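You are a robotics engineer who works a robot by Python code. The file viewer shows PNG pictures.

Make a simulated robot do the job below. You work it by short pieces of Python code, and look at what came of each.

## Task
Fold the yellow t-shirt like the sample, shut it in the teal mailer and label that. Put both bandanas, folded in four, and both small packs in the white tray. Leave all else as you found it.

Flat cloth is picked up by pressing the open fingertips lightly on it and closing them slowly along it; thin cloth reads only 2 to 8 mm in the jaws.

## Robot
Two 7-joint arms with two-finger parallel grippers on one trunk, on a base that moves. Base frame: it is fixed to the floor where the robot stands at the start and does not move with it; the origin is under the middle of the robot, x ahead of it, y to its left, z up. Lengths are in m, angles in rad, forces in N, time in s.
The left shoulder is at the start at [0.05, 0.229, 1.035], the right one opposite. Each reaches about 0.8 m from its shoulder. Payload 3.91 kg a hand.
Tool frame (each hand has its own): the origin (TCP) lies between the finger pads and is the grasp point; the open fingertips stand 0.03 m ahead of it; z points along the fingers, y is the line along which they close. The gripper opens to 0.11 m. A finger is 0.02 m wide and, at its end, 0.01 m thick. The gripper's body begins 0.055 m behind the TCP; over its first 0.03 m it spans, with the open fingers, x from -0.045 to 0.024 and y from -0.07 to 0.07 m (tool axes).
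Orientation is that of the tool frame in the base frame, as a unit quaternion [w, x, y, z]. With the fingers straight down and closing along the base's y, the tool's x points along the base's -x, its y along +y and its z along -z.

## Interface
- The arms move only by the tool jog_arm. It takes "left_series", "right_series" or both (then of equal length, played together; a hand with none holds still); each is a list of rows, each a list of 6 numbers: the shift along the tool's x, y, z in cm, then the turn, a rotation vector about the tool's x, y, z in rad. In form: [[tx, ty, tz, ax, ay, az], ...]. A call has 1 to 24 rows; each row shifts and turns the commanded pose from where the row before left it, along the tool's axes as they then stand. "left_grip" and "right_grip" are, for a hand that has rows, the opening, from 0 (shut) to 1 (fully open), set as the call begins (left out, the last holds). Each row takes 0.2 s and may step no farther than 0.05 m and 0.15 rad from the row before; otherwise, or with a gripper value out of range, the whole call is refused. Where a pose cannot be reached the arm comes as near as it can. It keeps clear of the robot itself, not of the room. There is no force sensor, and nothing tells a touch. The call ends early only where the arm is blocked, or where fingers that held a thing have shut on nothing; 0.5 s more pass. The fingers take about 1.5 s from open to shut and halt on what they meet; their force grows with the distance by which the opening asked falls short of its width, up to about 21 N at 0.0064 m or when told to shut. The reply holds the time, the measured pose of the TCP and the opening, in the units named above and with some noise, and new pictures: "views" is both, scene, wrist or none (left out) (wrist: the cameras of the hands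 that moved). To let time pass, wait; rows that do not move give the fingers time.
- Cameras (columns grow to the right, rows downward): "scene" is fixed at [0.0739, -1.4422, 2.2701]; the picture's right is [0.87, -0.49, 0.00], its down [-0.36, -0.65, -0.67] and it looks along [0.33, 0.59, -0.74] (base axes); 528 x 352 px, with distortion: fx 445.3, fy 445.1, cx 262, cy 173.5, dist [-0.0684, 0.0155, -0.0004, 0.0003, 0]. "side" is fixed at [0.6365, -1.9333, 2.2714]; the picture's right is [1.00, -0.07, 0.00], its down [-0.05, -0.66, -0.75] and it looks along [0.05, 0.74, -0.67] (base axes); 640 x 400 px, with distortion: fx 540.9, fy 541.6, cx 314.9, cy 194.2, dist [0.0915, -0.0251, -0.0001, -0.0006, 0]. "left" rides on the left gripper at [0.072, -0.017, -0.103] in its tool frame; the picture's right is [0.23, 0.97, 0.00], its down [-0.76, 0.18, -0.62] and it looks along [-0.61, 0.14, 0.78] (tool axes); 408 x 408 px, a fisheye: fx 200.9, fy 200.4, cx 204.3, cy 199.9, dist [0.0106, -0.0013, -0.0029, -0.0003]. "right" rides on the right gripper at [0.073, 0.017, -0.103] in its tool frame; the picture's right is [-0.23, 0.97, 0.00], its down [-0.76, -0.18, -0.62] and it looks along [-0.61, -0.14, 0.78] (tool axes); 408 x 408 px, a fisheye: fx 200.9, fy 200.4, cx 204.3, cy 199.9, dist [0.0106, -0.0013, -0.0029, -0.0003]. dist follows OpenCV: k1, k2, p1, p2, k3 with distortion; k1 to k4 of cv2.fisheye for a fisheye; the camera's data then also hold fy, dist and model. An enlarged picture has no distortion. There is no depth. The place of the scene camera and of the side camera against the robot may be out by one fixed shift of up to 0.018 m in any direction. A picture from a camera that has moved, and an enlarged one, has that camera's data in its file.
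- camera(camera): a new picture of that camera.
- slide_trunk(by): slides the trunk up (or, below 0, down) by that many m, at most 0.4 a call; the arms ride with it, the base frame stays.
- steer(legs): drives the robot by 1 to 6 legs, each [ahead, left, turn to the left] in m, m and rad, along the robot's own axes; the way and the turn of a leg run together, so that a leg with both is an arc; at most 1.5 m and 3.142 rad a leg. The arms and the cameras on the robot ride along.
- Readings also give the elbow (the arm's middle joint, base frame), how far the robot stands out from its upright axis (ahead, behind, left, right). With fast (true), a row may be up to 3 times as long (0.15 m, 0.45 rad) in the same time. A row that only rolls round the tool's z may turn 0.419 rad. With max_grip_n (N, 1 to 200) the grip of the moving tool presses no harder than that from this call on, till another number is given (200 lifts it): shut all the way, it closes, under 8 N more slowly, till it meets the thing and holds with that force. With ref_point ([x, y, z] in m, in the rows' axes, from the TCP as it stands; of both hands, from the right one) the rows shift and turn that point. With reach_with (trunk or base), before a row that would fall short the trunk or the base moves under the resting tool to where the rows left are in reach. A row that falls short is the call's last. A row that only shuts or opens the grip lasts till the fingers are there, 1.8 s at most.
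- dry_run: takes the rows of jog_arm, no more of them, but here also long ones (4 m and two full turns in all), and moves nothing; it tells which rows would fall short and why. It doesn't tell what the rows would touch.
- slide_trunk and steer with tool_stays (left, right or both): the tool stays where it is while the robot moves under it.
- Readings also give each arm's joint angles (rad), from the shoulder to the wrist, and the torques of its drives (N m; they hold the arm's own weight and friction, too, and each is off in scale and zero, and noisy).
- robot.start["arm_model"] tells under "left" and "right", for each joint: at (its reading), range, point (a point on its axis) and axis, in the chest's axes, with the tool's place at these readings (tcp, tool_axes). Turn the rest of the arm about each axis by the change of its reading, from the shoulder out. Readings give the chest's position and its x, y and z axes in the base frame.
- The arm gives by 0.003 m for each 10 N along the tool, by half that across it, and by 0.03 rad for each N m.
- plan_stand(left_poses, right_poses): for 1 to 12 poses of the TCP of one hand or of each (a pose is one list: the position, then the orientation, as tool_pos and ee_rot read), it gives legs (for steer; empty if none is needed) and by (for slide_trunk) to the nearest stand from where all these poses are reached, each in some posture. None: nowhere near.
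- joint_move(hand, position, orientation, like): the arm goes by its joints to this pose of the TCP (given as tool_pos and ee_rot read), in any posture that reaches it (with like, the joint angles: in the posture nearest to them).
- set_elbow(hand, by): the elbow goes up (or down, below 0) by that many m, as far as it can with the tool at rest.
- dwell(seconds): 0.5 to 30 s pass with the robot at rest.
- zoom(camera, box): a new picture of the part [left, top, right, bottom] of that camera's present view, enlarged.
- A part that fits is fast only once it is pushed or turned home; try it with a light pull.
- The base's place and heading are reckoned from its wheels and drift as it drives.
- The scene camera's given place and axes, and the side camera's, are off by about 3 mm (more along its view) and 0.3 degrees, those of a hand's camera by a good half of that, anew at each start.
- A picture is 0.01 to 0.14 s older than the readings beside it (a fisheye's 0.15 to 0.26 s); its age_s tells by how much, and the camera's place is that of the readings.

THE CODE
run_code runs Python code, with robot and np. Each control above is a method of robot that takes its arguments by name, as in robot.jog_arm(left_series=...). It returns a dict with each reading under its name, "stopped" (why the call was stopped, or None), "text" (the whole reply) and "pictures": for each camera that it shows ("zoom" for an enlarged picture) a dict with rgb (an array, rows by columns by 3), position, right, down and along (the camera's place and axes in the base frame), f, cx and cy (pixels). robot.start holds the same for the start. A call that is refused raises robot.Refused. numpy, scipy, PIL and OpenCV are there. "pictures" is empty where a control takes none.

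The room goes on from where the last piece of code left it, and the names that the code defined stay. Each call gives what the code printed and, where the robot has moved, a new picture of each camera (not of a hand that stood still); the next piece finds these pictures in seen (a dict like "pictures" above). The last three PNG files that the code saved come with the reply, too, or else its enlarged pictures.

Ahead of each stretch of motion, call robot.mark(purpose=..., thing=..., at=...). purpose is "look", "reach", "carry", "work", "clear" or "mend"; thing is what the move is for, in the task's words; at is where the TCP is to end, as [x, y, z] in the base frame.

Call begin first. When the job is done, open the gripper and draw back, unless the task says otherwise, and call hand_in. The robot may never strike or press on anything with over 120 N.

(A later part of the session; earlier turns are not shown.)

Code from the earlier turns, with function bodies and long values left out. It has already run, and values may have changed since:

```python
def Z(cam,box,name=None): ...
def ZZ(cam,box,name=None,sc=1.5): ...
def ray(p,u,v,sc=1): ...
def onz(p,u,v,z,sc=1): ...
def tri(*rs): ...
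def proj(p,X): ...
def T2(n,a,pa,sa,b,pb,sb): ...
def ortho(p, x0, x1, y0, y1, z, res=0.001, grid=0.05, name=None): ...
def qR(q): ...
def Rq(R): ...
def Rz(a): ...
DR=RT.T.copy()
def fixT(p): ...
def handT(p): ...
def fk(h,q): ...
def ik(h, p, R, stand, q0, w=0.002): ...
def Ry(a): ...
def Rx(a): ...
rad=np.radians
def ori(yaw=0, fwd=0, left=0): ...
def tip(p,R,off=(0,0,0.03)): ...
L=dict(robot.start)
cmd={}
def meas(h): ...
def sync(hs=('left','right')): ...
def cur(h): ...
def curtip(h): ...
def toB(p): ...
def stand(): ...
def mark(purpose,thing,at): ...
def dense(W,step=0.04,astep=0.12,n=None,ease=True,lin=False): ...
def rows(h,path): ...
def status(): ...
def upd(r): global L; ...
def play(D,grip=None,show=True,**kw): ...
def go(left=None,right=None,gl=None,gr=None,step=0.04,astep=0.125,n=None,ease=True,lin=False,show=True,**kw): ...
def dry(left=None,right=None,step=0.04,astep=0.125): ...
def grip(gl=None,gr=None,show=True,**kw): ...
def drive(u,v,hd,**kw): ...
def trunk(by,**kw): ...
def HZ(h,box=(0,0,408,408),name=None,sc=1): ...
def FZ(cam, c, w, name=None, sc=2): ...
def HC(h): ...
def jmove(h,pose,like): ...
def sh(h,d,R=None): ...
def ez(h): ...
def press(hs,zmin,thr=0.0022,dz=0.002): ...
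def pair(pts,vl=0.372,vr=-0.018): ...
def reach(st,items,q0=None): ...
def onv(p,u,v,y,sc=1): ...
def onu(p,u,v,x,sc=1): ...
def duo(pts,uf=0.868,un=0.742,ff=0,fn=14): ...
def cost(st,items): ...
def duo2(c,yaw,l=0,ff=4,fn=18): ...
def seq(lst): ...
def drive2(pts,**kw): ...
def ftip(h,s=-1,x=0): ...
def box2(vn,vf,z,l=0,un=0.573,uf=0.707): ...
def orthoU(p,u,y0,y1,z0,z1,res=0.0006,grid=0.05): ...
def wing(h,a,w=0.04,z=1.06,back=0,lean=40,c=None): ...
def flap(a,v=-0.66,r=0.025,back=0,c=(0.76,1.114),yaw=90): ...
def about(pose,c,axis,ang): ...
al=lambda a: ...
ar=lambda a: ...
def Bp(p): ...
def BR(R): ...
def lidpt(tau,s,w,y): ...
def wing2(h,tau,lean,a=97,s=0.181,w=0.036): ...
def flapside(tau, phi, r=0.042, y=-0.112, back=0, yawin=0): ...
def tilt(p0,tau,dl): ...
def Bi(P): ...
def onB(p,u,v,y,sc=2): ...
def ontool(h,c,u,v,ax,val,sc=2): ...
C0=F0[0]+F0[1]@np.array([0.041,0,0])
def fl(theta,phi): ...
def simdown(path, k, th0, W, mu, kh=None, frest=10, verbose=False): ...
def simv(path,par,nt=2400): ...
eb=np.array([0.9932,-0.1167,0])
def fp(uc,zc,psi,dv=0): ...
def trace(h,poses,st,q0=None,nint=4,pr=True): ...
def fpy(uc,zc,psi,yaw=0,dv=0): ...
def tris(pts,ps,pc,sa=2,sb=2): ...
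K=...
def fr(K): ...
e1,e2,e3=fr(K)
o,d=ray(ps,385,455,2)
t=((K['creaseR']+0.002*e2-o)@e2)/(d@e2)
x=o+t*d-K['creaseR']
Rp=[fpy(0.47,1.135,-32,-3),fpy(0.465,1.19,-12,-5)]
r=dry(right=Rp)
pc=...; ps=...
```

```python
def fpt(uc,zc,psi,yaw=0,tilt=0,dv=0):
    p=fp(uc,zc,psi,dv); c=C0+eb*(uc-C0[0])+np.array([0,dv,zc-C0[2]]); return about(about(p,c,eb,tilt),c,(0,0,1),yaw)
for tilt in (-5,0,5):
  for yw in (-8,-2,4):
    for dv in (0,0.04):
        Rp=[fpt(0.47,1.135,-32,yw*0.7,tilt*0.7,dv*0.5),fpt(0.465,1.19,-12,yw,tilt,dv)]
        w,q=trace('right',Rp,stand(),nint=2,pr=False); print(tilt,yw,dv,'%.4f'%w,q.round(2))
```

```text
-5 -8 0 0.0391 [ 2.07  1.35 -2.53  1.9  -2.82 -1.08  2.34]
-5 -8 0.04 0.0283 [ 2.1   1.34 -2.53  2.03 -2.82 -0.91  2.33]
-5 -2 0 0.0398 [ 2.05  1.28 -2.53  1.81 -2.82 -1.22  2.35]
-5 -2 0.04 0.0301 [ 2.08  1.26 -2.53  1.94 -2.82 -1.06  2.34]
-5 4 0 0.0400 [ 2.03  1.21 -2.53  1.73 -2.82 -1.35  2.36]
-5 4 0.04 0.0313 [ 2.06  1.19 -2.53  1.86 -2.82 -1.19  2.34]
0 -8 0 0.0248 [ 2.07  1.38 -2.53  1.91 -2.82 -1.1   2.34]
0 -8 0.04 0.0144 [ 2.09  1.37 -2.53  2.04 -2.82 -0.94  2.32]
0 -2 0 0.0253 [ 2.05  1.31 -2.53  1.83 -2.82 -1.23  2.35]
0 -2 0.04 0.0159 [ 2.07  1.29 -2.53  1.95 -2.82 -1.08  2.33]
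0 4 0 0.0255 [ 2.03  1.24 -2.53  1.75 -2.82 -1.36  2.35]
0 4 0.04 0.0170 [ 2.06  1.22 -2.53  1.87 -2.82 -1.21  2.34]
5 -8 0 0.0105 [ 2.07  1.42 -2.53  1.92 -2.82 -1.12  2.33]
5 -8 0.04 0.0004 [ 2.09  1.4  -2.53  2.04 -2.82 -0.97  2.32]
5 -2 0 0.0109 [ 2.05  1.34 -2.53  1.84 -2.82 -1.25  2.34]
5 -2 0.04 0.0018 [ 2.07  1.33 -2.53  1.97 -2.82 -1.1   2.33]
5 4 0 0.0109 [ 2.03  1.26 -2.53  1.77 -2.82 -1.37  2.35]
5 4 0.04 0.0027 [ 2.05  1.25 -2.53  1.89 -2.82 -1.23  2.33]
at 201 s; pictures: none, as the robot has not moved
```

```python
Rp=[fpt(0.47,1.135,-32,-1,3.5,0.02),fpt(0.465,1.19,-12,-1,5,0.04)]
r=dry(right=Rp)
if 'short' not in r['text']:
    go(right=Rp,step=0.025,astep=0.07)
    ps=FZ('side',(0.65,-0.65,0.98),0.85,'a.png'); pc=FZ('scene',(0.65,-0.65,0.98),0.85,'b.png')
```

```text
rows 6 every row is in reach
L tip [ 0.5502 -0.3695  1.0305] err mm [0.1 0.5 0.4] ang 0.005 open 0.0149 q [ 1.83  0.85 -1.98  2.05  1.52 -1.07  0.49] tq [12.93, -1.44, 8.09, -0.24, 0.0, 0.13, 0.07]
R tip [ 0.427  -0.6868  1.1842] err mm [-2.8 -2.3  0. ] ang 0.012 open 0.0102 q [ 2.01  1.35 -2.44  1.95 -2.87 -1.12  2.36] tq [8.14, -4.34, 5.55, 1.8, 1.27, -1.07, -0.33]
stand [ 0.0991 -0.4554 -0.1555  1.275 ] clock 203.8
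at 204 s; pictures: scene, right, side, a.png, b.png
```

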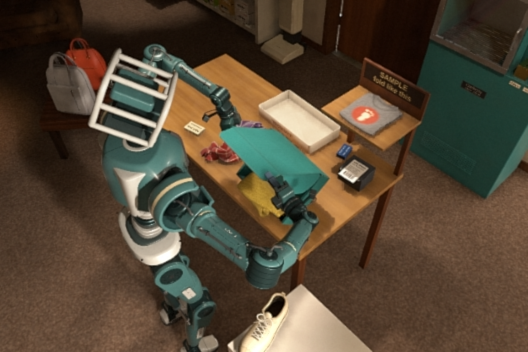

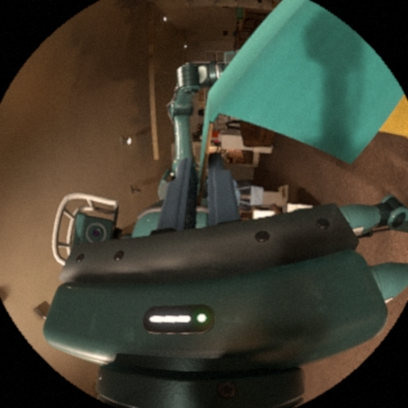

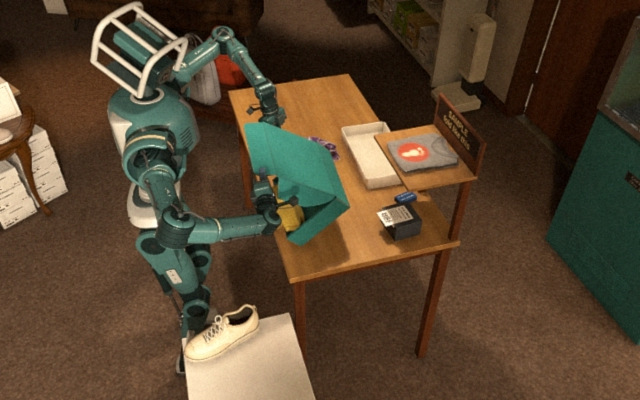

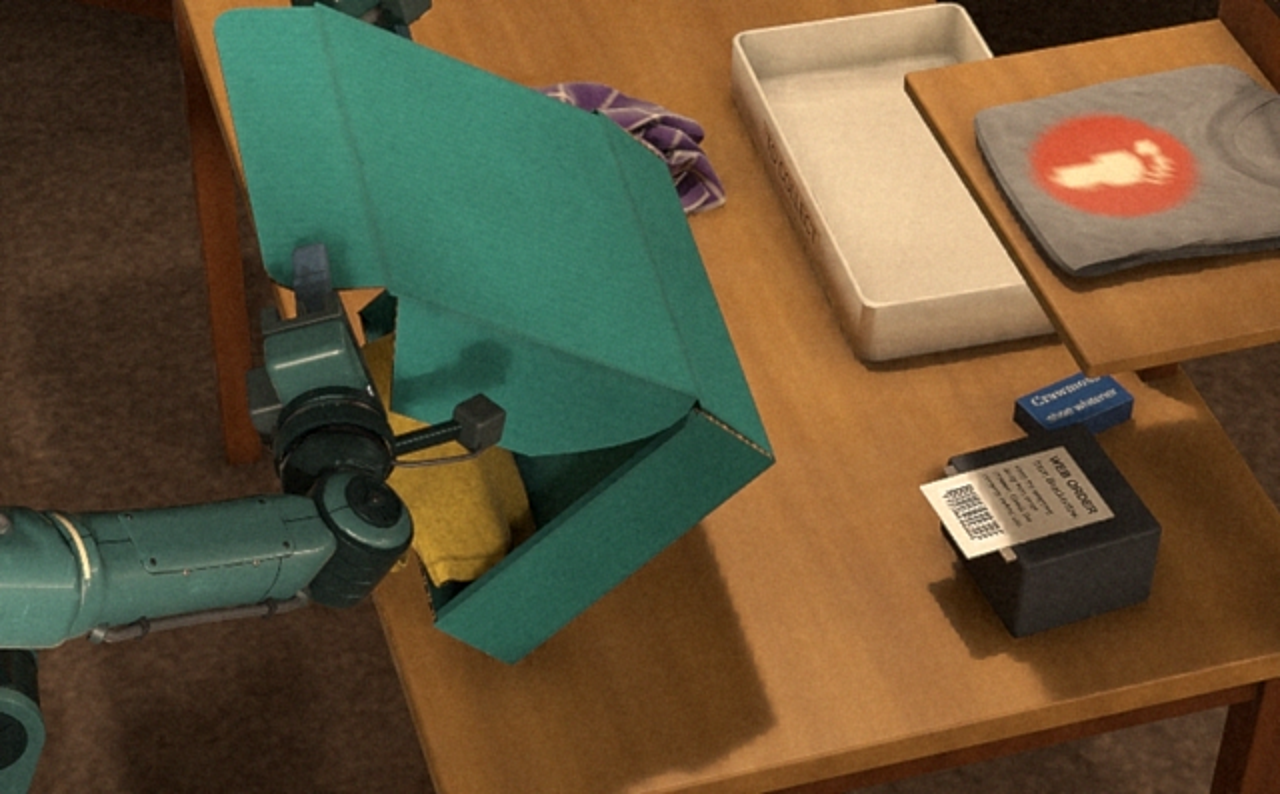

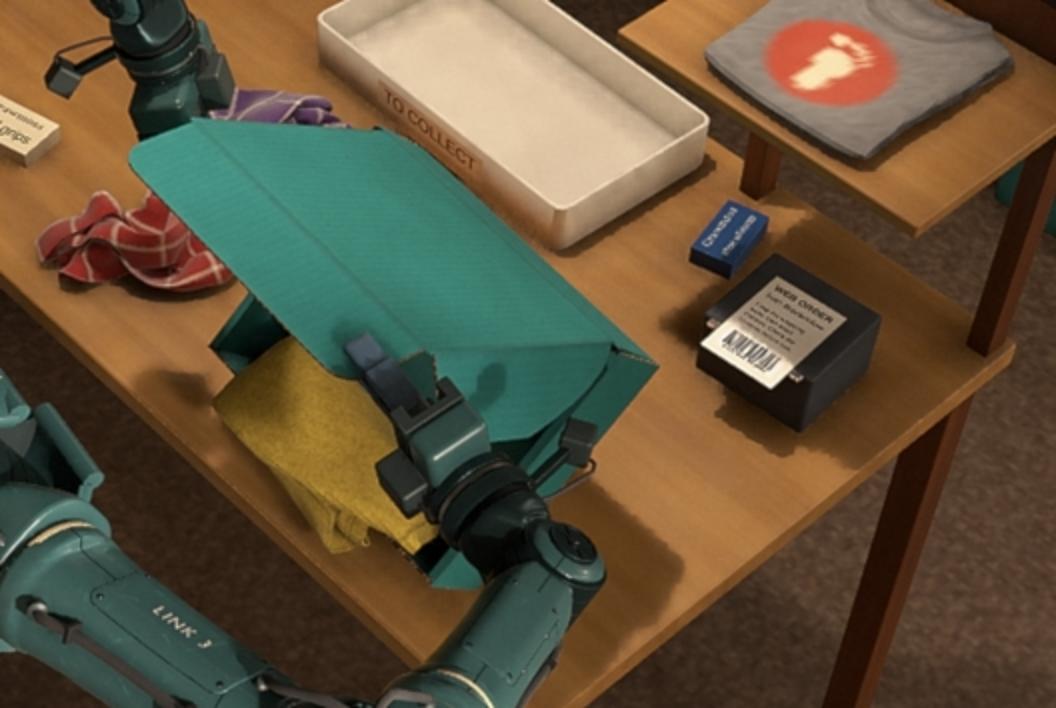

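```python
K=tris({'hingeR':((696,402),(614,345)),'backbotR':((774,460),(658,366)),'fronttopR':((435,626),(433,587)),'creaseR':((392,290),(432,352)),'creaseL':((316,4),(193,120)),'hingeL':((600,112),(380,128))},ps,pc)
print(onz(ps,511,664,0.801,2), K['fronttopR']+K['backbotR']-K['hingeR'], onz(pc,210,347,K['fronttopR'][2],2))
d=K['hingeR']-K['fronttopR']; print('alpha',np.degrees(np.arctan2(d[2],np.hypot(d[0],d[1]))))
d=K['creaseR']-K['hingeR']; print('lam',np.degrees(np.arctan2(d[2],np.hypot(d[0],d[1]))))
HZ('left',(0,0,408,408),'a.png',1.5)
```

```text
hingeR [ 0.6636 -0.7269  1.0413] 0.0023
backbotR [ 0.7167 -0.7327  0.9823] 0.0025
fronttopR [ 0.4886 -0.7183  0.8768] 0.0014
creaseR [ 0.4723 -0.7203  1.1706] 0.0003
creaseL [ 0.4872 -0.4405  1.188 ] 0.0005
hingeL [ 0.6852 -0.4338  1.0562] 0.0009
[ 0.5438 -0.6986  0.801 ] [ 0.5417 -0.7241  0.8178] [ 0.519  -0.4003  0.8768]
alpha 43.185983413989916
lam 34.033470464579025
at 204 s; pictures: a.png
```

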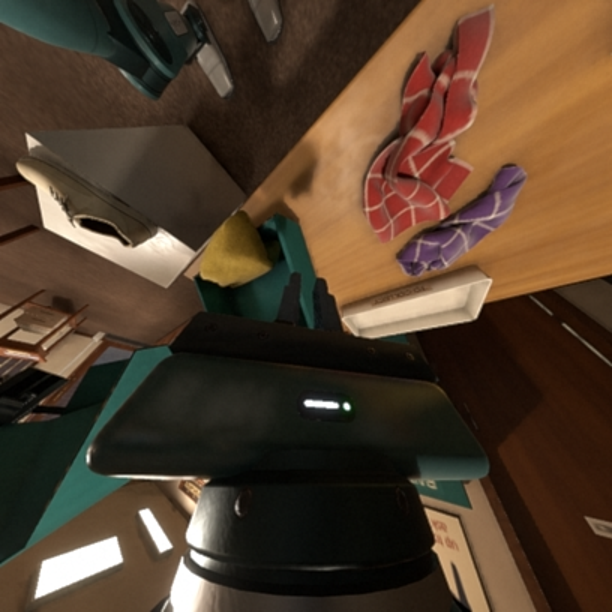

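```python
def tp(ut,zt,psi,yaw=-1,tilt=0,v=None):
    R=fpt(0.5,1.1,psi,yaw,tilt)[1]; return (np.array([ut,-0.716-0.07*(ut-0.43) if v is None else v,zt]),R)
print(cur('right')[0])
for psis in ((-5,12,25,30),(-5,12,22,25)):
  for yw in (-1,-5):
    Rp=[tp(0.443,1.162,psis[0],yw,4),tp(0.522,1.158,psis[1],yw,2),tp(0.60,1.142,psis[2],yw,0),tp(0.652,1.124,psis[3],yw,0)]
    trace('right',Rp,stand(),nint=2)
    r=dry(right=Rp)
```

```text
[ 0.4258 -0.7141  1.1813]
    [ 0.447 -0.687  1.164] [ 1.98  1.24 -2.5   1.87 -2.79 -1.14  2.4 ] 0.0000 elb [ 0.18 -0.99  1.31]
    [ 0.526 -0.693  1.159] [ 1.9   0.97 -2.46  1.57 -2.64 -1.25  2.68] 0.0000 elb [ 0.25 -0.96  1.32]
    [ 0.604 -0.698  1.142] [ 1.75  0.72 -2.44  1.17 -2.53 -1.4   2.96] 0.0000 elb [ 0.32 -0.92  1.3 ]
    [ 0.656 -0.702  1.124] [ 1.65  0.54 -2.53  0.9  -2.34 -1.5   2.96] 0.0213 elb [ 0.36 -0.88  1.28]
rows 8 right hand would fall short: row 7, 8 (row 7: joint 3, 7 at its end (1 is at the shoulder); short by 0.003 m and 0.0 rad; another posture of the arm reaches the last pose; with reach_with the robot looks for a place from which the rows are in reach)
    [ 0.449 -0.688  1.164] [ 1.99  1.29 -2.49  1.92 -2.79 -1.06  2.39] 0.0000 elb [ 0.16 -1.    1.3 ]
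    [ 0.528 -0.693  1.159] [ 1.91  1.02 -2.46  1.63 -2.62 -1.16  2.67] 0.0000 elb [ 0.24 -0.97  1.32]
    [ 0.606 -0.699  1.142] [ 1.77  0.76 -2.43  1.25 -2.52 -1.3   2.94] 0.0000 elb [ 0.31 -0.93  1.31]
    [ 0.658 -0.702  1.124] [ 1.67  0.57 -2.53  0.96 -2.32 -1.43  2.96] 0.0149 elb [ 0.35 -0.89  1.29]
rows 8 right hand would fall short: row 8 (row 8: joint 3, 7 at its end (1 is at the shoulder); short by 0.01 m and 0.017 rad; another posture of the arm reaches the last pose; with reach_with the robot looks for a place from which the rows are in reach)
    [ 0.447 -0.687  1.164] [ 1.98  1.24 -2.5   1.87 -2.79 -1.14  2.4 ] 0.0000 elb [ 0.18 -0.99  1.31]
    [ 0.526 -0.693  1.159] [ 1.9   0.97 -2.46  1.57 -2.64 -1.25  2.68] 0.0000 elb [ 0.25 -0.96  1.32]
    [ 0.604 -0.698  1.142] [ 1.75  0.72 -2.42  1.17 -2.54 -1.39  2.91] 0.0000 elb [ 0.32 -0.92  1.3 ]
    [ 0.656 -0.702  1.124] [ 1.63  0.51 -2.53  0.82 -2.35 -1.55  2.96] 0.0085 elb [ 0.36 -0.87  1.27]
rows 8 every row is in reach
    [ 0.449 -0.688  1.164] [ 1.99  1.29 -2.49  1.92 -2.79 -1.06  2.39] 0.0000 elb [ 0.16 -1.    1.3 ]
    [ 0.528 -0.693  1.159] [ 1.91  1.02 -2.46  1.63 -2.62 -1.16  2.67] 0.0000 elb [ 0.24 -0.97  1.32]
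    [ 0.606 -0.699  1.142] [ 1.77  0.77 -2.42  1.25 -2.53 -1.3   2.89] 0.0000 elb [ 0.31 -0.93  1.31]
    [ 0.658 -0.702  1.124] [ 1.65  0.54 -2.53  0.88 -2.33 -1.47  2.96] 0.0022 elb [ 0.36 -0.88  1.28]
rows 8 every row is in reach
at 204 s; pictures: scene, side
```

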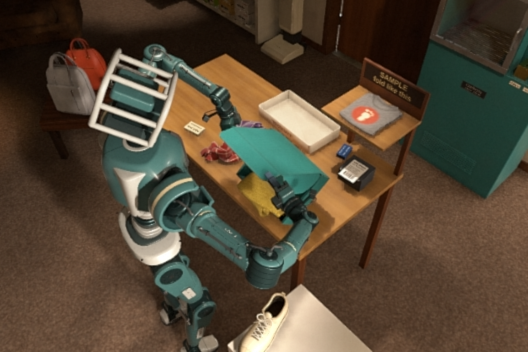

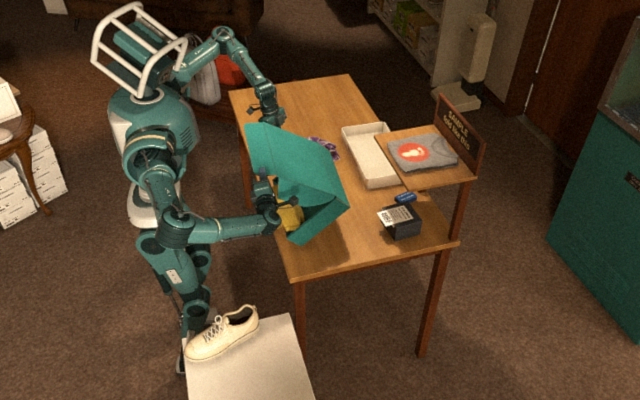

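```python
mark('mend','teal mailer',(0.655,-0.73,1.124))
Rp=[tp(0.443,1.162,-5,-2,4),tp(0.522,1.158,12,-3,2),tp(0.60,1.142,22,-3,0),tp(0.652,1.124,25,-3,0)]
OL=ori(-50,12,-20)
go(left=[tip((0.535,-0.325,1.025),OL),tip((0.51,-0.32,1.0),OL)],right=Rp[:2],step=0.025,astep=0.08,show=False)
go(right=Rp[2:],gr=0,max_grip_n=5,step=0.025,astep=0.08)
ps=FZ('side',(0.65,-0.6,0.92),0.75,'a.png'); pc=FZ('scene',(0.65,-0.6,0.92),0.75,'b.png'); pl=HZ('left',(0,0,408,408),'c.png',1.5)
```

```text
L tip [ 0.5104 -0.3201  1.0009] err mm [ 0.3 -0.   0.9] ang 0.002 open 0.0149 q [ 1.74  1.18 -2.04  2.28  1.29 -0.9   0.48] tq [8.33, -1.42, 7.78, 1.17, -0.08, 0.51, 0.07]
R tip [ 0.6557 -0.704   1.1278] err mm [-1.5 -2.   3.4] ang 0.018 open 0.0081 q [ 1.62  0.52 -2.5   0.79 -2.35 -1.54  3.  ] tq [13.87, -2.03, 1.7, -1.79, 0.55, -0.65, -0.13]
stand [ 0.0991 -0.4555 -0.1555  1.2754] clock 207.9
at 209 s; pictures: scene, right, left, side, a.png, b.png, c.png
```

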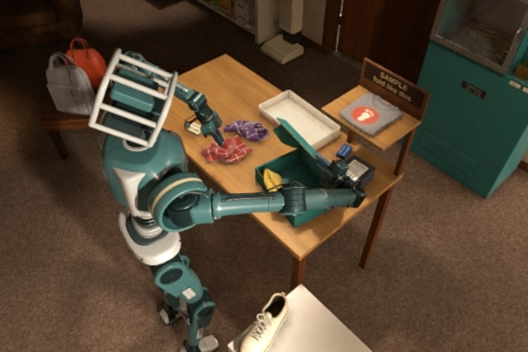

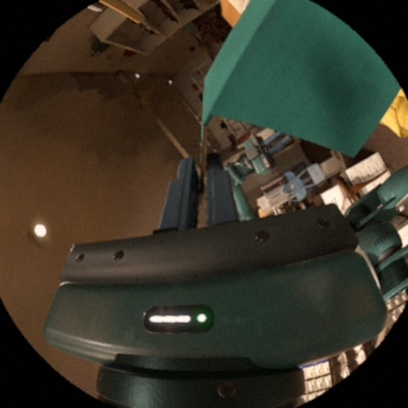

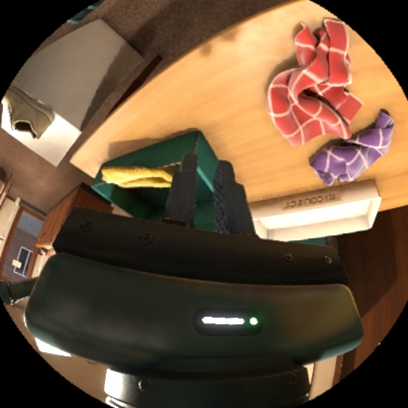

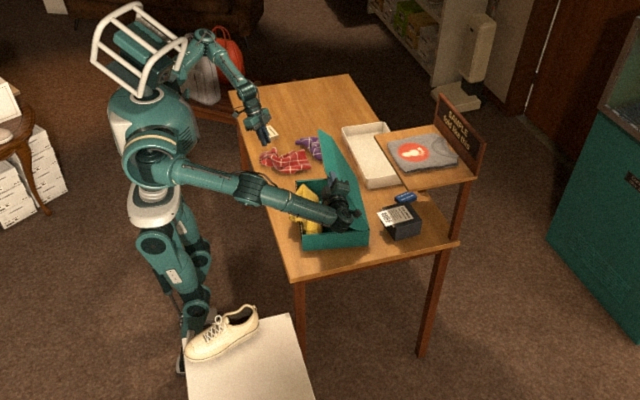

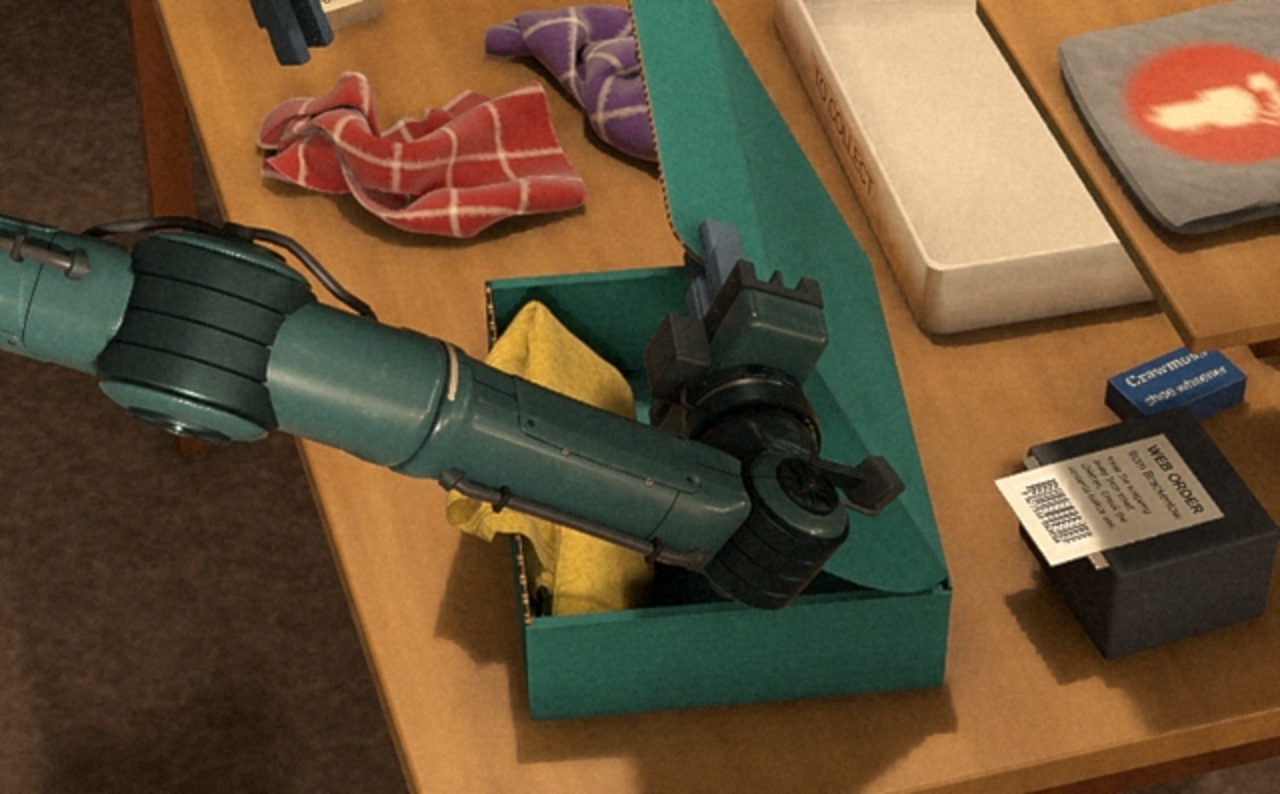

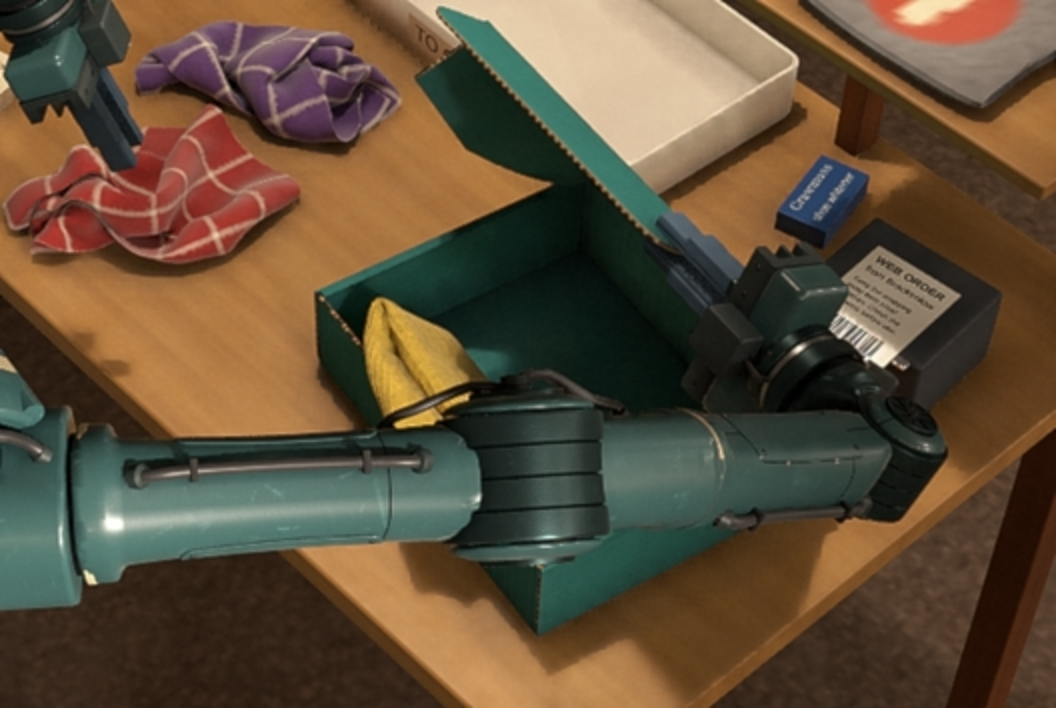

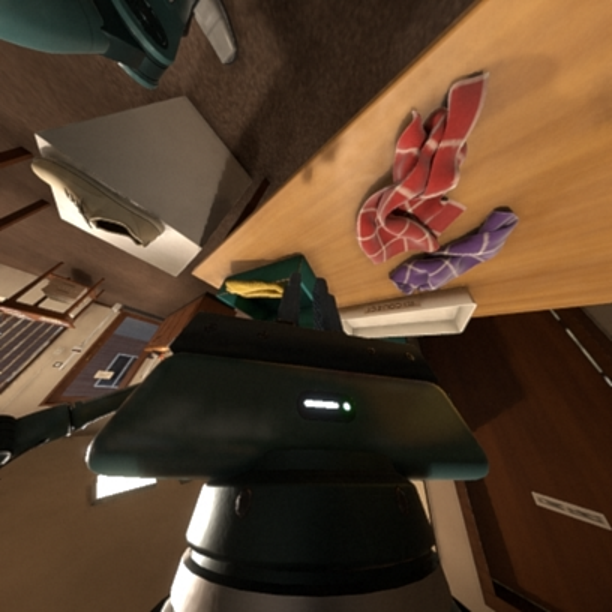

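```python
K=tris({'ftR':((526,622),(541,567)),'fbR':((531,720),(538,635)),'ftL':((486,282),(316,292)),'shirtL':((535,300),(381,297))},ps,pc)
for n,px in (('back top R',(951,590)),('back bot R',(943,685))):
    print(n,onv(ps,*px,K['ftR'][1]-0.02,2))
print(onz(pc,584,181,0.879,2))
FZ('side',(0.6,-0.58,0.87),0.35,'a.png'); HZ('left',(130,150,240,230),'b.png',2)
```

```text
ftR [ 0.5461 -0.7246  0.8842] 0.0006
fbR [ 0.5476 -0.7262  0.8044] 0.001
ftL [ 0.6006 -0.4264  0.8796] 0.0005
shirtL [ 0.6186 -0.4792  0.9039] 0.0005
back top R [ 0.7954 -0.7446  0.8579]
back bot R [ 0.7961 -0.7446  0.777 ]
[ 0.8365 -0.4737  0.879 ]
at 209 s; pictures: a.png, b.png
```

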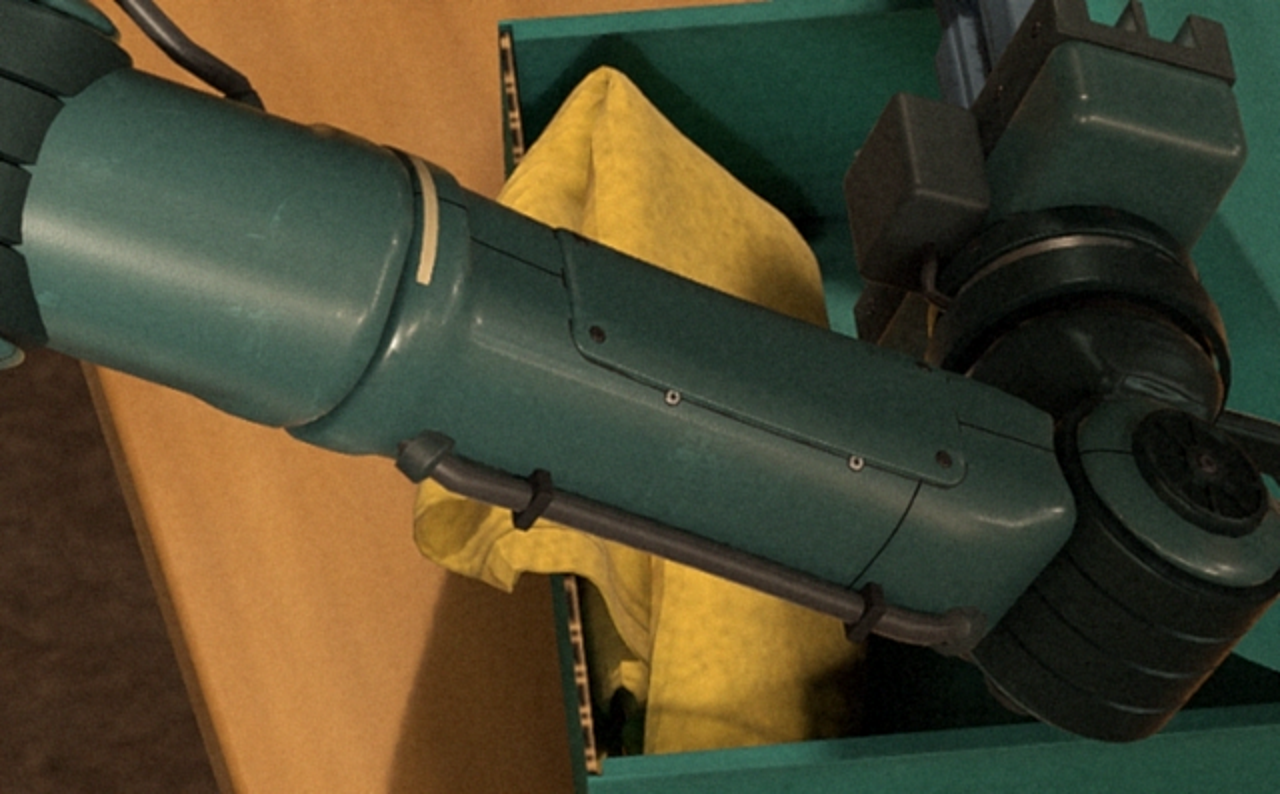

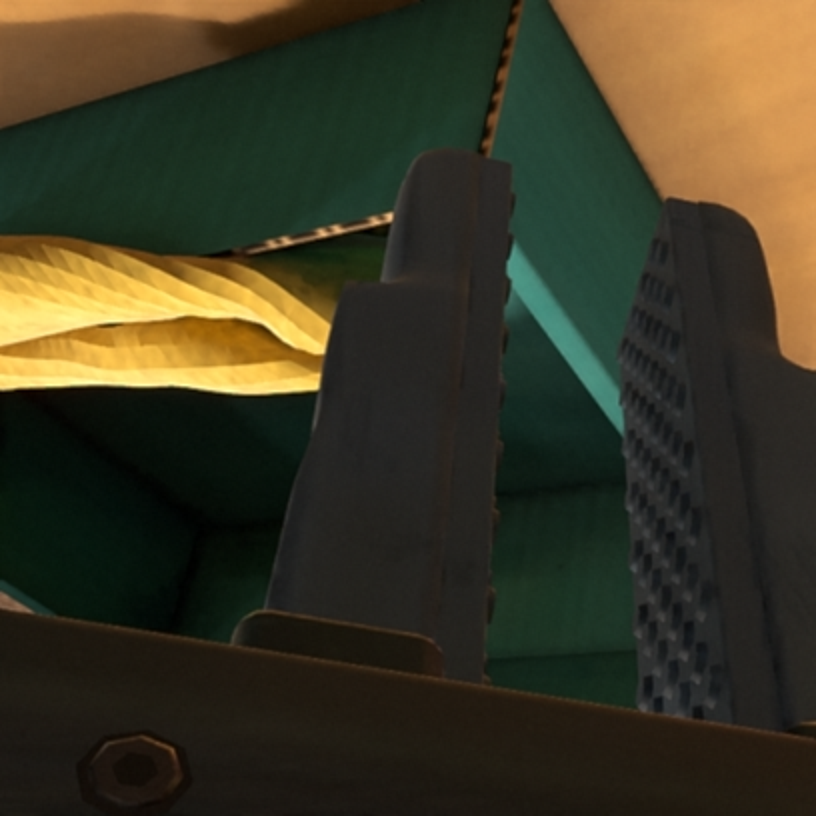

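```python
mark('clear','teal mailer',(0.58,-0.80,1.14))
p,R=cur('right'); pm,Rm=meas('right')
w=[(p+np.array([0,0,0.002]),R)]
go(right=[(p-R[:,2]*0.002,R)],gr=0.03,show=False,max_grip_n=200)
R2=tp(0.5,1.1,10,-15,-8)[1]
go(right=[(p-R[:,2]*0.06+np.array([-0.005,0,0]),R),(np.array([0.52,-0.83,1.14]),R2)])
ps=FZ('side',(0.62,-0.58,0.87),0.42,'a.png'); pc=FZ('scene',(0.62,-0.58,0.87),0.42,'b.png')
for yw in (-90,90,0):
    for q0 in ([1.6,0.7,-1.8,1.8,1.5,-1.2,0.0],[1.6,0.7,-1.8,1.8,-1.6,1.2,0.0]):
        q,e,pts=ik('right',*tip((0.52,-0.66,1.03),ori(yw,20,0)),stand(),np.array(q0)); print(yw,q.round(2),round(e,4))
```

```text
L tip [ 0.5104 -0.3196  1.0003] err mm [0.4 0.5 0.3] ang 0.002 open 0.0149 q [ 1.76  1.17 -2.07  2.27  1.29 -0.89  0.48] tq [8.4, -1.97, 8.16, 1.17, -0.03, 0.29, -0.03]
R tip [ 0.6506 -0.7283  1.1268] err mm [125.5  72.2 -13.5] ang 0.350 open 0.0301 q [ 1.61  0.53 -2.56  0.73 -2.32 -1.62  3.01] tq [15.2, -1.46, 2.13, -2.08, 0.86, -0.46, -0.01]
stand [ 0.099  -0.4554 -0.1555  1.2757] clock 210.0
-90 [ 1.36  0.79 -1.47  2.11  1.1  -1.47  2.74] 0.0001
-90 [ 1.72  0.76 -1.88  2.11 -1.92  1.22 -0.29] 0.0
90 [ 1.72  0.76 -1.88  2.11  1.22 -1.22 -0.29] 0.0
90 [ 1.37  0.79 -1.48  2.11 -2.04  1.46  2.75] 0.0001
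0 [ 1.56  0.78 -1.69  2.11  1.17 -1.34  1.23] 0.0
0 [ 1.87  0.71 -2.05  2.11 -1.88  1.11 -1.82] 0.0001
at 210 s; pictures: scene, right, side, a.png, b.png
```

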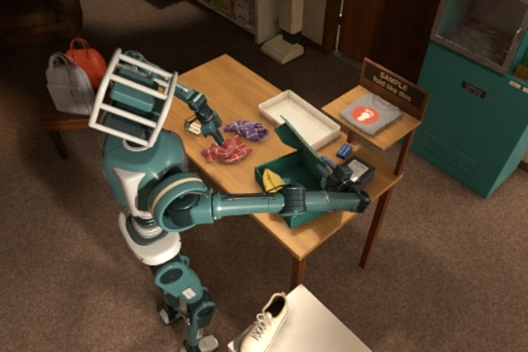

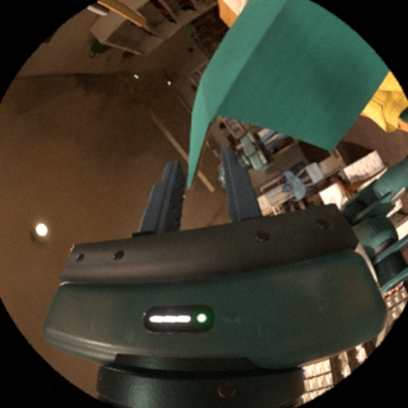

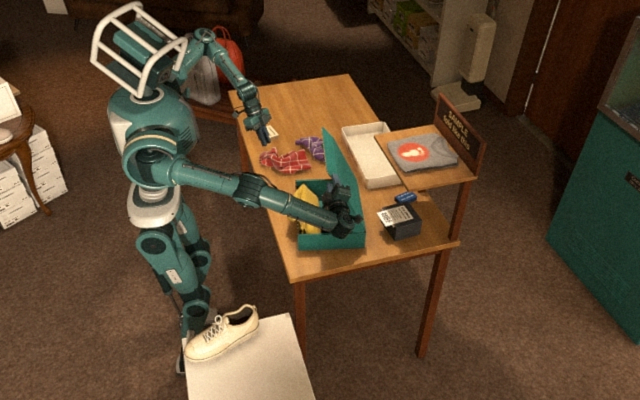

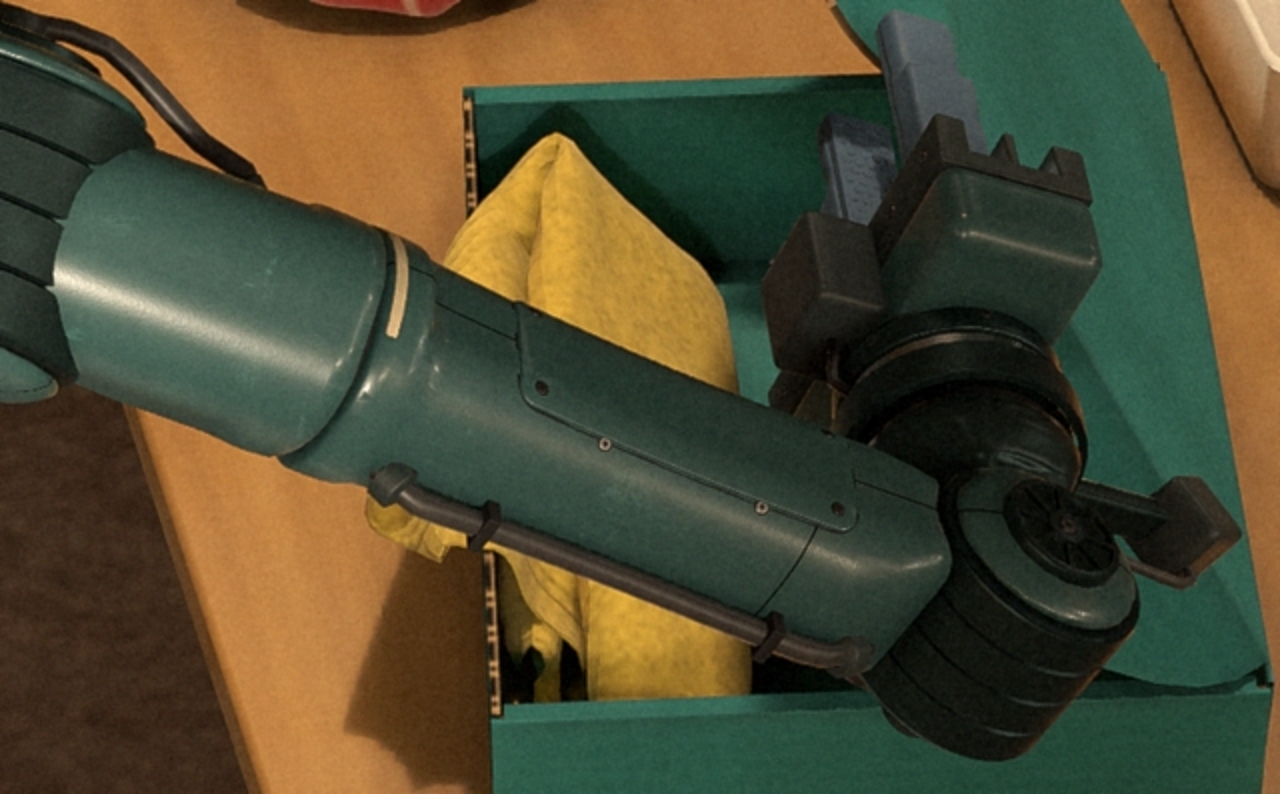

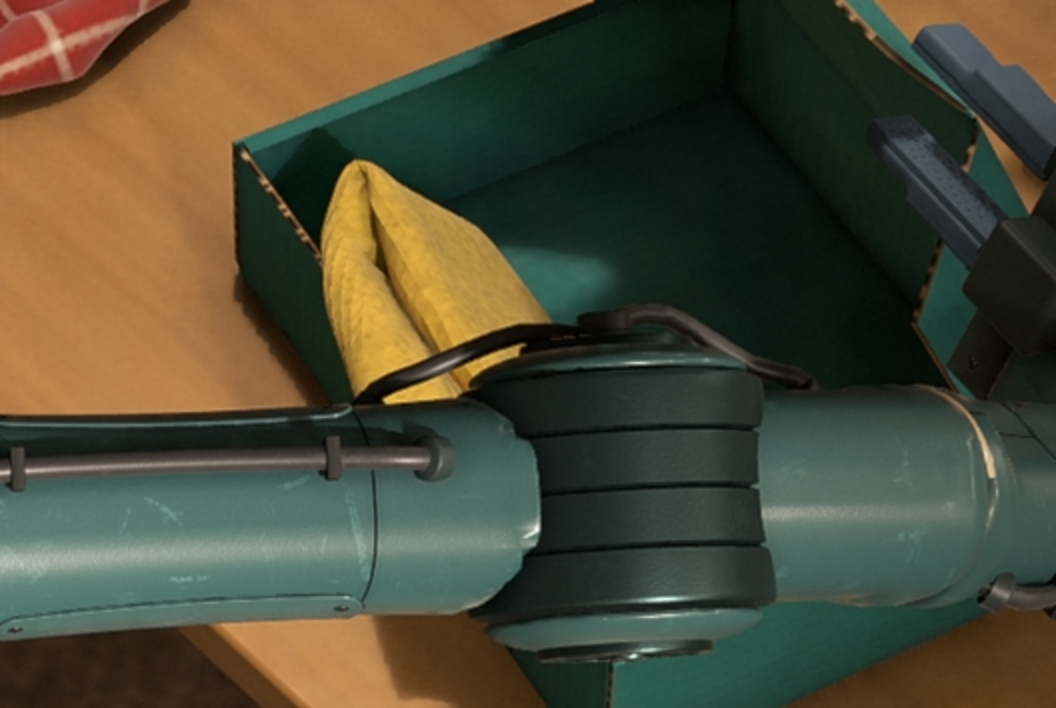

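```python
print(L['text'][:700])
def play(D,grip=None,show=True,**kw):
    hs=list(D); N=len(D[hs[0]]); k=int(np.ceil(N/24)); b=np.linspace(0,N,k+1).round().astype(int)
    for i in range(k):
        a={h+'_series':rows(h,D[h][b[i]:b[i+1]]) for h in hs}
        if grip and i==0:
            for h,g in grip.items(): a[h+'_grip']=float(np.clip(g/0.11,0,1))
        r=upd(robot.jog_arm(**a,**kw))
        if r.get('stopped') or 'out of reach' in r['text']:
            print(r['text'][:600]); sync(hs); status(); raise RuntimeError('stopped or short')
        for h in hs:
            p,R=D[h][b[i+1]-1]; cmd[h]=(toB(p),DR.T@R)
    if show: status()
    return r
sync(['right'])
p,R=cur('right'); print(p,R)
w=[(p+np.array([-0.02,-0.025,0]),Rz(rad(-8))@R),(np.array([0.56,-0.83,1.14]),tp(0.5,1.1,15,-20,-8)[1]),(np.array([0.48,-0.82,1.12]),tp(0.5,1.1,0,-25,-20)[1])]
trace('right',w,stand()); r=dry(right=w)
```

```text
clock: 210.0
left_tool_pos: [0.558, -0.2085, 1.0279]
left_ee_rot: [0.178, 0.301, 0.932, -0.095]
left_opening: 0.0149
left_joint angles: [1.761, 1.173, -2.07, 2.274, 1.292, -0.887, 0.483]
left_joint torques: [8.4, -1.97, 8.16, 1.17, -0.03, 0.29, -0.03]
left_elbow: [0.346, 0.0839, 1.292]
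right_tool_pos: [0.7899, -0.6174, 1.1265]
right_ee_rot: [-0.691, 0.691, -0.135, -0.163]
right_opening: 0.0301
right_joint angles: [1.611, 0.527, -2.562, 0.73, -2.316, -1.618, 3.012]
right_joint torques: [15.2, -1.46, 2.13, -2.08, 0.86, -0.46, -0.01]
right_elbow: [0.5341, -0.791, 1.2699]
right hand out of reach, approached as far as the arm can: row 2 (row 2: joint 3, 7 at its end (1 is at the shoulder); short 
[ 0.6455 -0.7578  1.1265] [[ 0.8984 -0.4046  0.1709]
 [-0.1524  0.0779  0.9852]
 [-0.4119 -0.9112  0.0083]]
    [ 0.635 -0.754  1.127] [ 1.71  0.71 -2.52  1.02 -2.38 -1.42  2.92] 0.0000 elb [ 0.32 -0.92  1.29]
    [ 0.573 -0.803  1.136] [ 1.96  1.09 -2.52  1.42 -2.71 -1.1   2.85] 0.0000 elb [ 0.22 -0.98  1.32]
    [ 0.495 -0.796  1.11 ] [ 1.98  1.35 -2.53  1.73 -2.82 -0.85  2.51] 0.0480 elb [ 0.15 -1.    1.29]
rows 7 right hand would fall short: row 5, 6, 7 (row 5: joint 3, 5 at its end (1 is at the shoulder); short by 0.01 m and 0.035 rad; another posture of the arm reaches the last pose; with reach_with the robot looks for a place from which the rows are in reach)
at 210 s; pictures: scene, side
```

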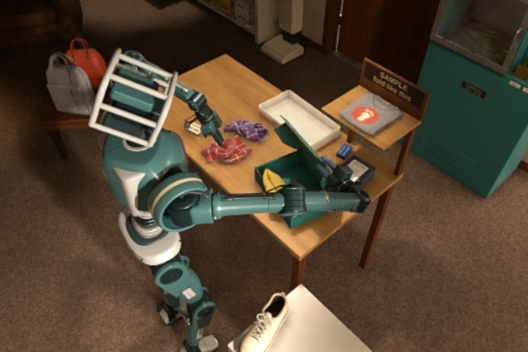

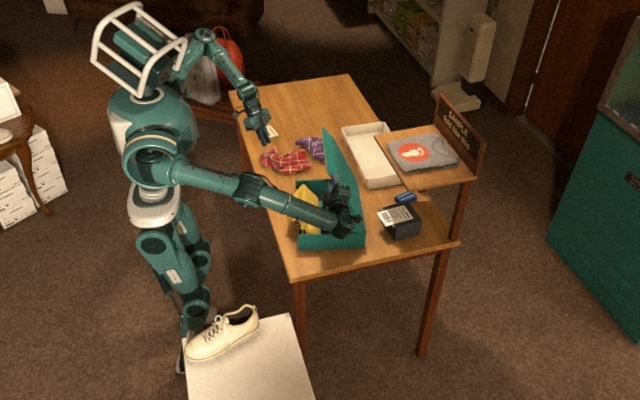

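```python
st=stand()
def fkT(h,q,st):
    p,R,pts=fk(h,q); Rb=Rz(st[2]); o=np.array([st[0],st[1],st[3]]); return Rb@p+o,Rb@R,(Rb@pts.T).T+o
def swing(h,qa,qb,st,n=9):
    for t in np.linspace(0,1,n):
        p,R,pts=fkT(h,np.array(qa)*(1-t)+np.array(qb)*t,st); print('  %.2f'%t,'tip',(p+0.03*R[:,2]).round(3),'cam',(p+R@[0.073,0,-0.103]).round(2),'wrist',pts[5].round(2),'elb',pts[3].round(2))
qa=[1.96,1.09,-2.52,1.42,-2.71,-1.1,2.85]
for tgt in (tip((0.52,-0.68,1.0),ori(90,15,0)),tip((0.49,-0.72,1.02),ori(70,15,0))):
    q,e,pts=ik('right',*tgt,st,np.array([1.72,0.76,-1.88,2.11,1.22,-1.22,-0.29])); print(q.round(2)); swing('right',qa,q,st)
```

```text
[ 1.68  0.78 -1.91  2.03  1.27 -1.19 -0.4 ]
  0.00 tip [ 0.574 -0.803  1.136] cam [ 0.58 -0.95  1.14] wrist [ 0.48 -1.    1.17] elb [ 0.22 -0.98  1.32]
  0.12 tip [ 0.615 -0.783  1.226] cam [ 0.6  -0.93  1.18] wrist [ 0.49 -0.96  1.17] elb [ 0.23 -0.97  1.32]
  0.25 tip [ 0.651 -0.801  1.288] cam [ 0.61 -0.92  1.21] wrist [ 0.5  -0.91  1.17] elb [ 0.24 -0.97  1.32]
  0.38 tip [ 0.682 -0.837  1.304] cam [ 0.6  -0.92  1.21] wrist [ 0.51 -0.87  1.18] elb [ 0.26 -0.96  1.32]
  0.50 tip [ 0.703 -0.866  1.271] cam [ 0.58 -0.91  1.19] wrist [ 0.51 -0.83  1.18] elb [ 0.27 -0.96  1.31]
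  0.62 tip [ 0.705 -0.869  1.199] cam [ 0.56 -0.88  1.17] wrist [ 0.5  -0.79  1.19] elb [ 0.28 -0.95  1.31]
  0.75 tip [ 0.678 -0.834  1.113] cam [ 0.53 -0.85  1.15] wrist [ 0.49 -0.75  1.19] elb [ 0.29 -0.94  1.3 ]
  0.88 tip [ 0.615 -0.766  1.038] cam [ 0.51 -0.8   1.14] wrist [ 0.48 -0.71  1.2 ] elb [ 0.3  -0.93  1.3 ]
  1.00 tip [ 0.52 -0.68  1.  ] cam [ 0.49 -0.75  1.13] wrist [ 0.46 -0.68  1.21] elb [ 0.31 -0.93  1.29]
[ 1.71  0.97 -1.89  2.15  1.29 -1.23 -0.13]
  0.00 tip [ 0.574 -0.803  1.136] cam [ 0.58 -0.95  1.14] wrist [ 0.48 -1.    1.17] elb [ 0.22 -0.98  1.32]
  0.12 tip [ 0.61  -0.787  1.23 ] cam [ 0.59 -0.93  1.18] wrist [ 0.49 -0.96  1.17] elb [ 0.22 -0.98  1.32]
  0.25 tip [ 0.64  -0.814  1.295] cam [ 0.6  -0.93  1.21] wrist [ 0.49 -0.92  1.17] elb [ 0.23 -0.97  1.31]
  0.38 tip [ 0.664 -0.86   1.313] cam [ 0.59 -0.94  1.21] wrist [ 0.49 -0.88  1.18] elb [ 0.24 -0.97  1.31]
  0.50 tip [ 0.679 -0.897  1.28 ] cam [ 0.56 -0.93  1.19] wrist [ 0.49 -0.84  1.19] elb [ 0.24 -0.97  1.31]
  0.62 tip [ 0.676 -0.905  1.209] cam [ 0.53 -0.9   1.16] wrist [ 0.48 -0.81  1.2 ] elb [ 0.25 -0.97  1.31]
  0.75 tip [ 0.646 -0.873  1.124] cam [ 0.5  -0.87  1.15] wrist [ 0.47 -0.78  1.21] elb [ 0.25 -0.97  1.3 ]
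  0.88 tip [ 0.583 -0.805  1.054] cam [ 0.46 -0.83  1.14] wrist [ 0.45 -0.75  1.22] elb [ 0.26 -0.96  1.3 ]
  1.00 tip [ 0.49 -0.72  1.02] cam [ 0.43 -0.79  1.14] wrist [ 0.43 -0.72  1.23] elb [ 0.26 -0.96  1.3 ]
at 210 s; pictures: none, as the robot has not moved
```

```python
mark('mend','yellow t-shirt',(0.49,-0.72,1.05))
go(right=w[:2],show=False)
jmove('right',tip((0.49,-0.72,1.02),ori(70,15,0)),[1.71,0.97,-1.89,2.15,1.29,-1.23,-0.13]); status()
ps=FZ('side',(0.62,-0.58,0.87),0.42,'a.png'); pc=FZ('scene',(0.62,-0.58,0.87),0.42,'b.png'); pr=HZ('right',(100,20,408,260),'c.png',1.3)
```

```text
L tip [ 0.5103 -0.3198  1.0003] err mm [0.3 0.2 0.3] ang 0.001 open 0.0149 q [ 1.77  1.17 -2.08  2.27  1.29 -0.88  0.48] tq [9.69, -1.0, 8.54, 1.22, 0.02, 0.25, -0.03]
R tip [ 0.4894 -0.7197  1.0198] err mm [0. 0. 0.] ang 0.000 open 0.0301 q [ 1.66  0.98 -1.83  2.15  1.28 -1.25 -0.15] tq [9.7, -0.87, 4.65, 1.44, -0.27, 0.19, -0.02]
stand [ 0.0991 -0.4554 -0.1555  1.2756] clock 217.2
at 217 s; pictures: scene, right, side, a.png, b.png, c.png
```

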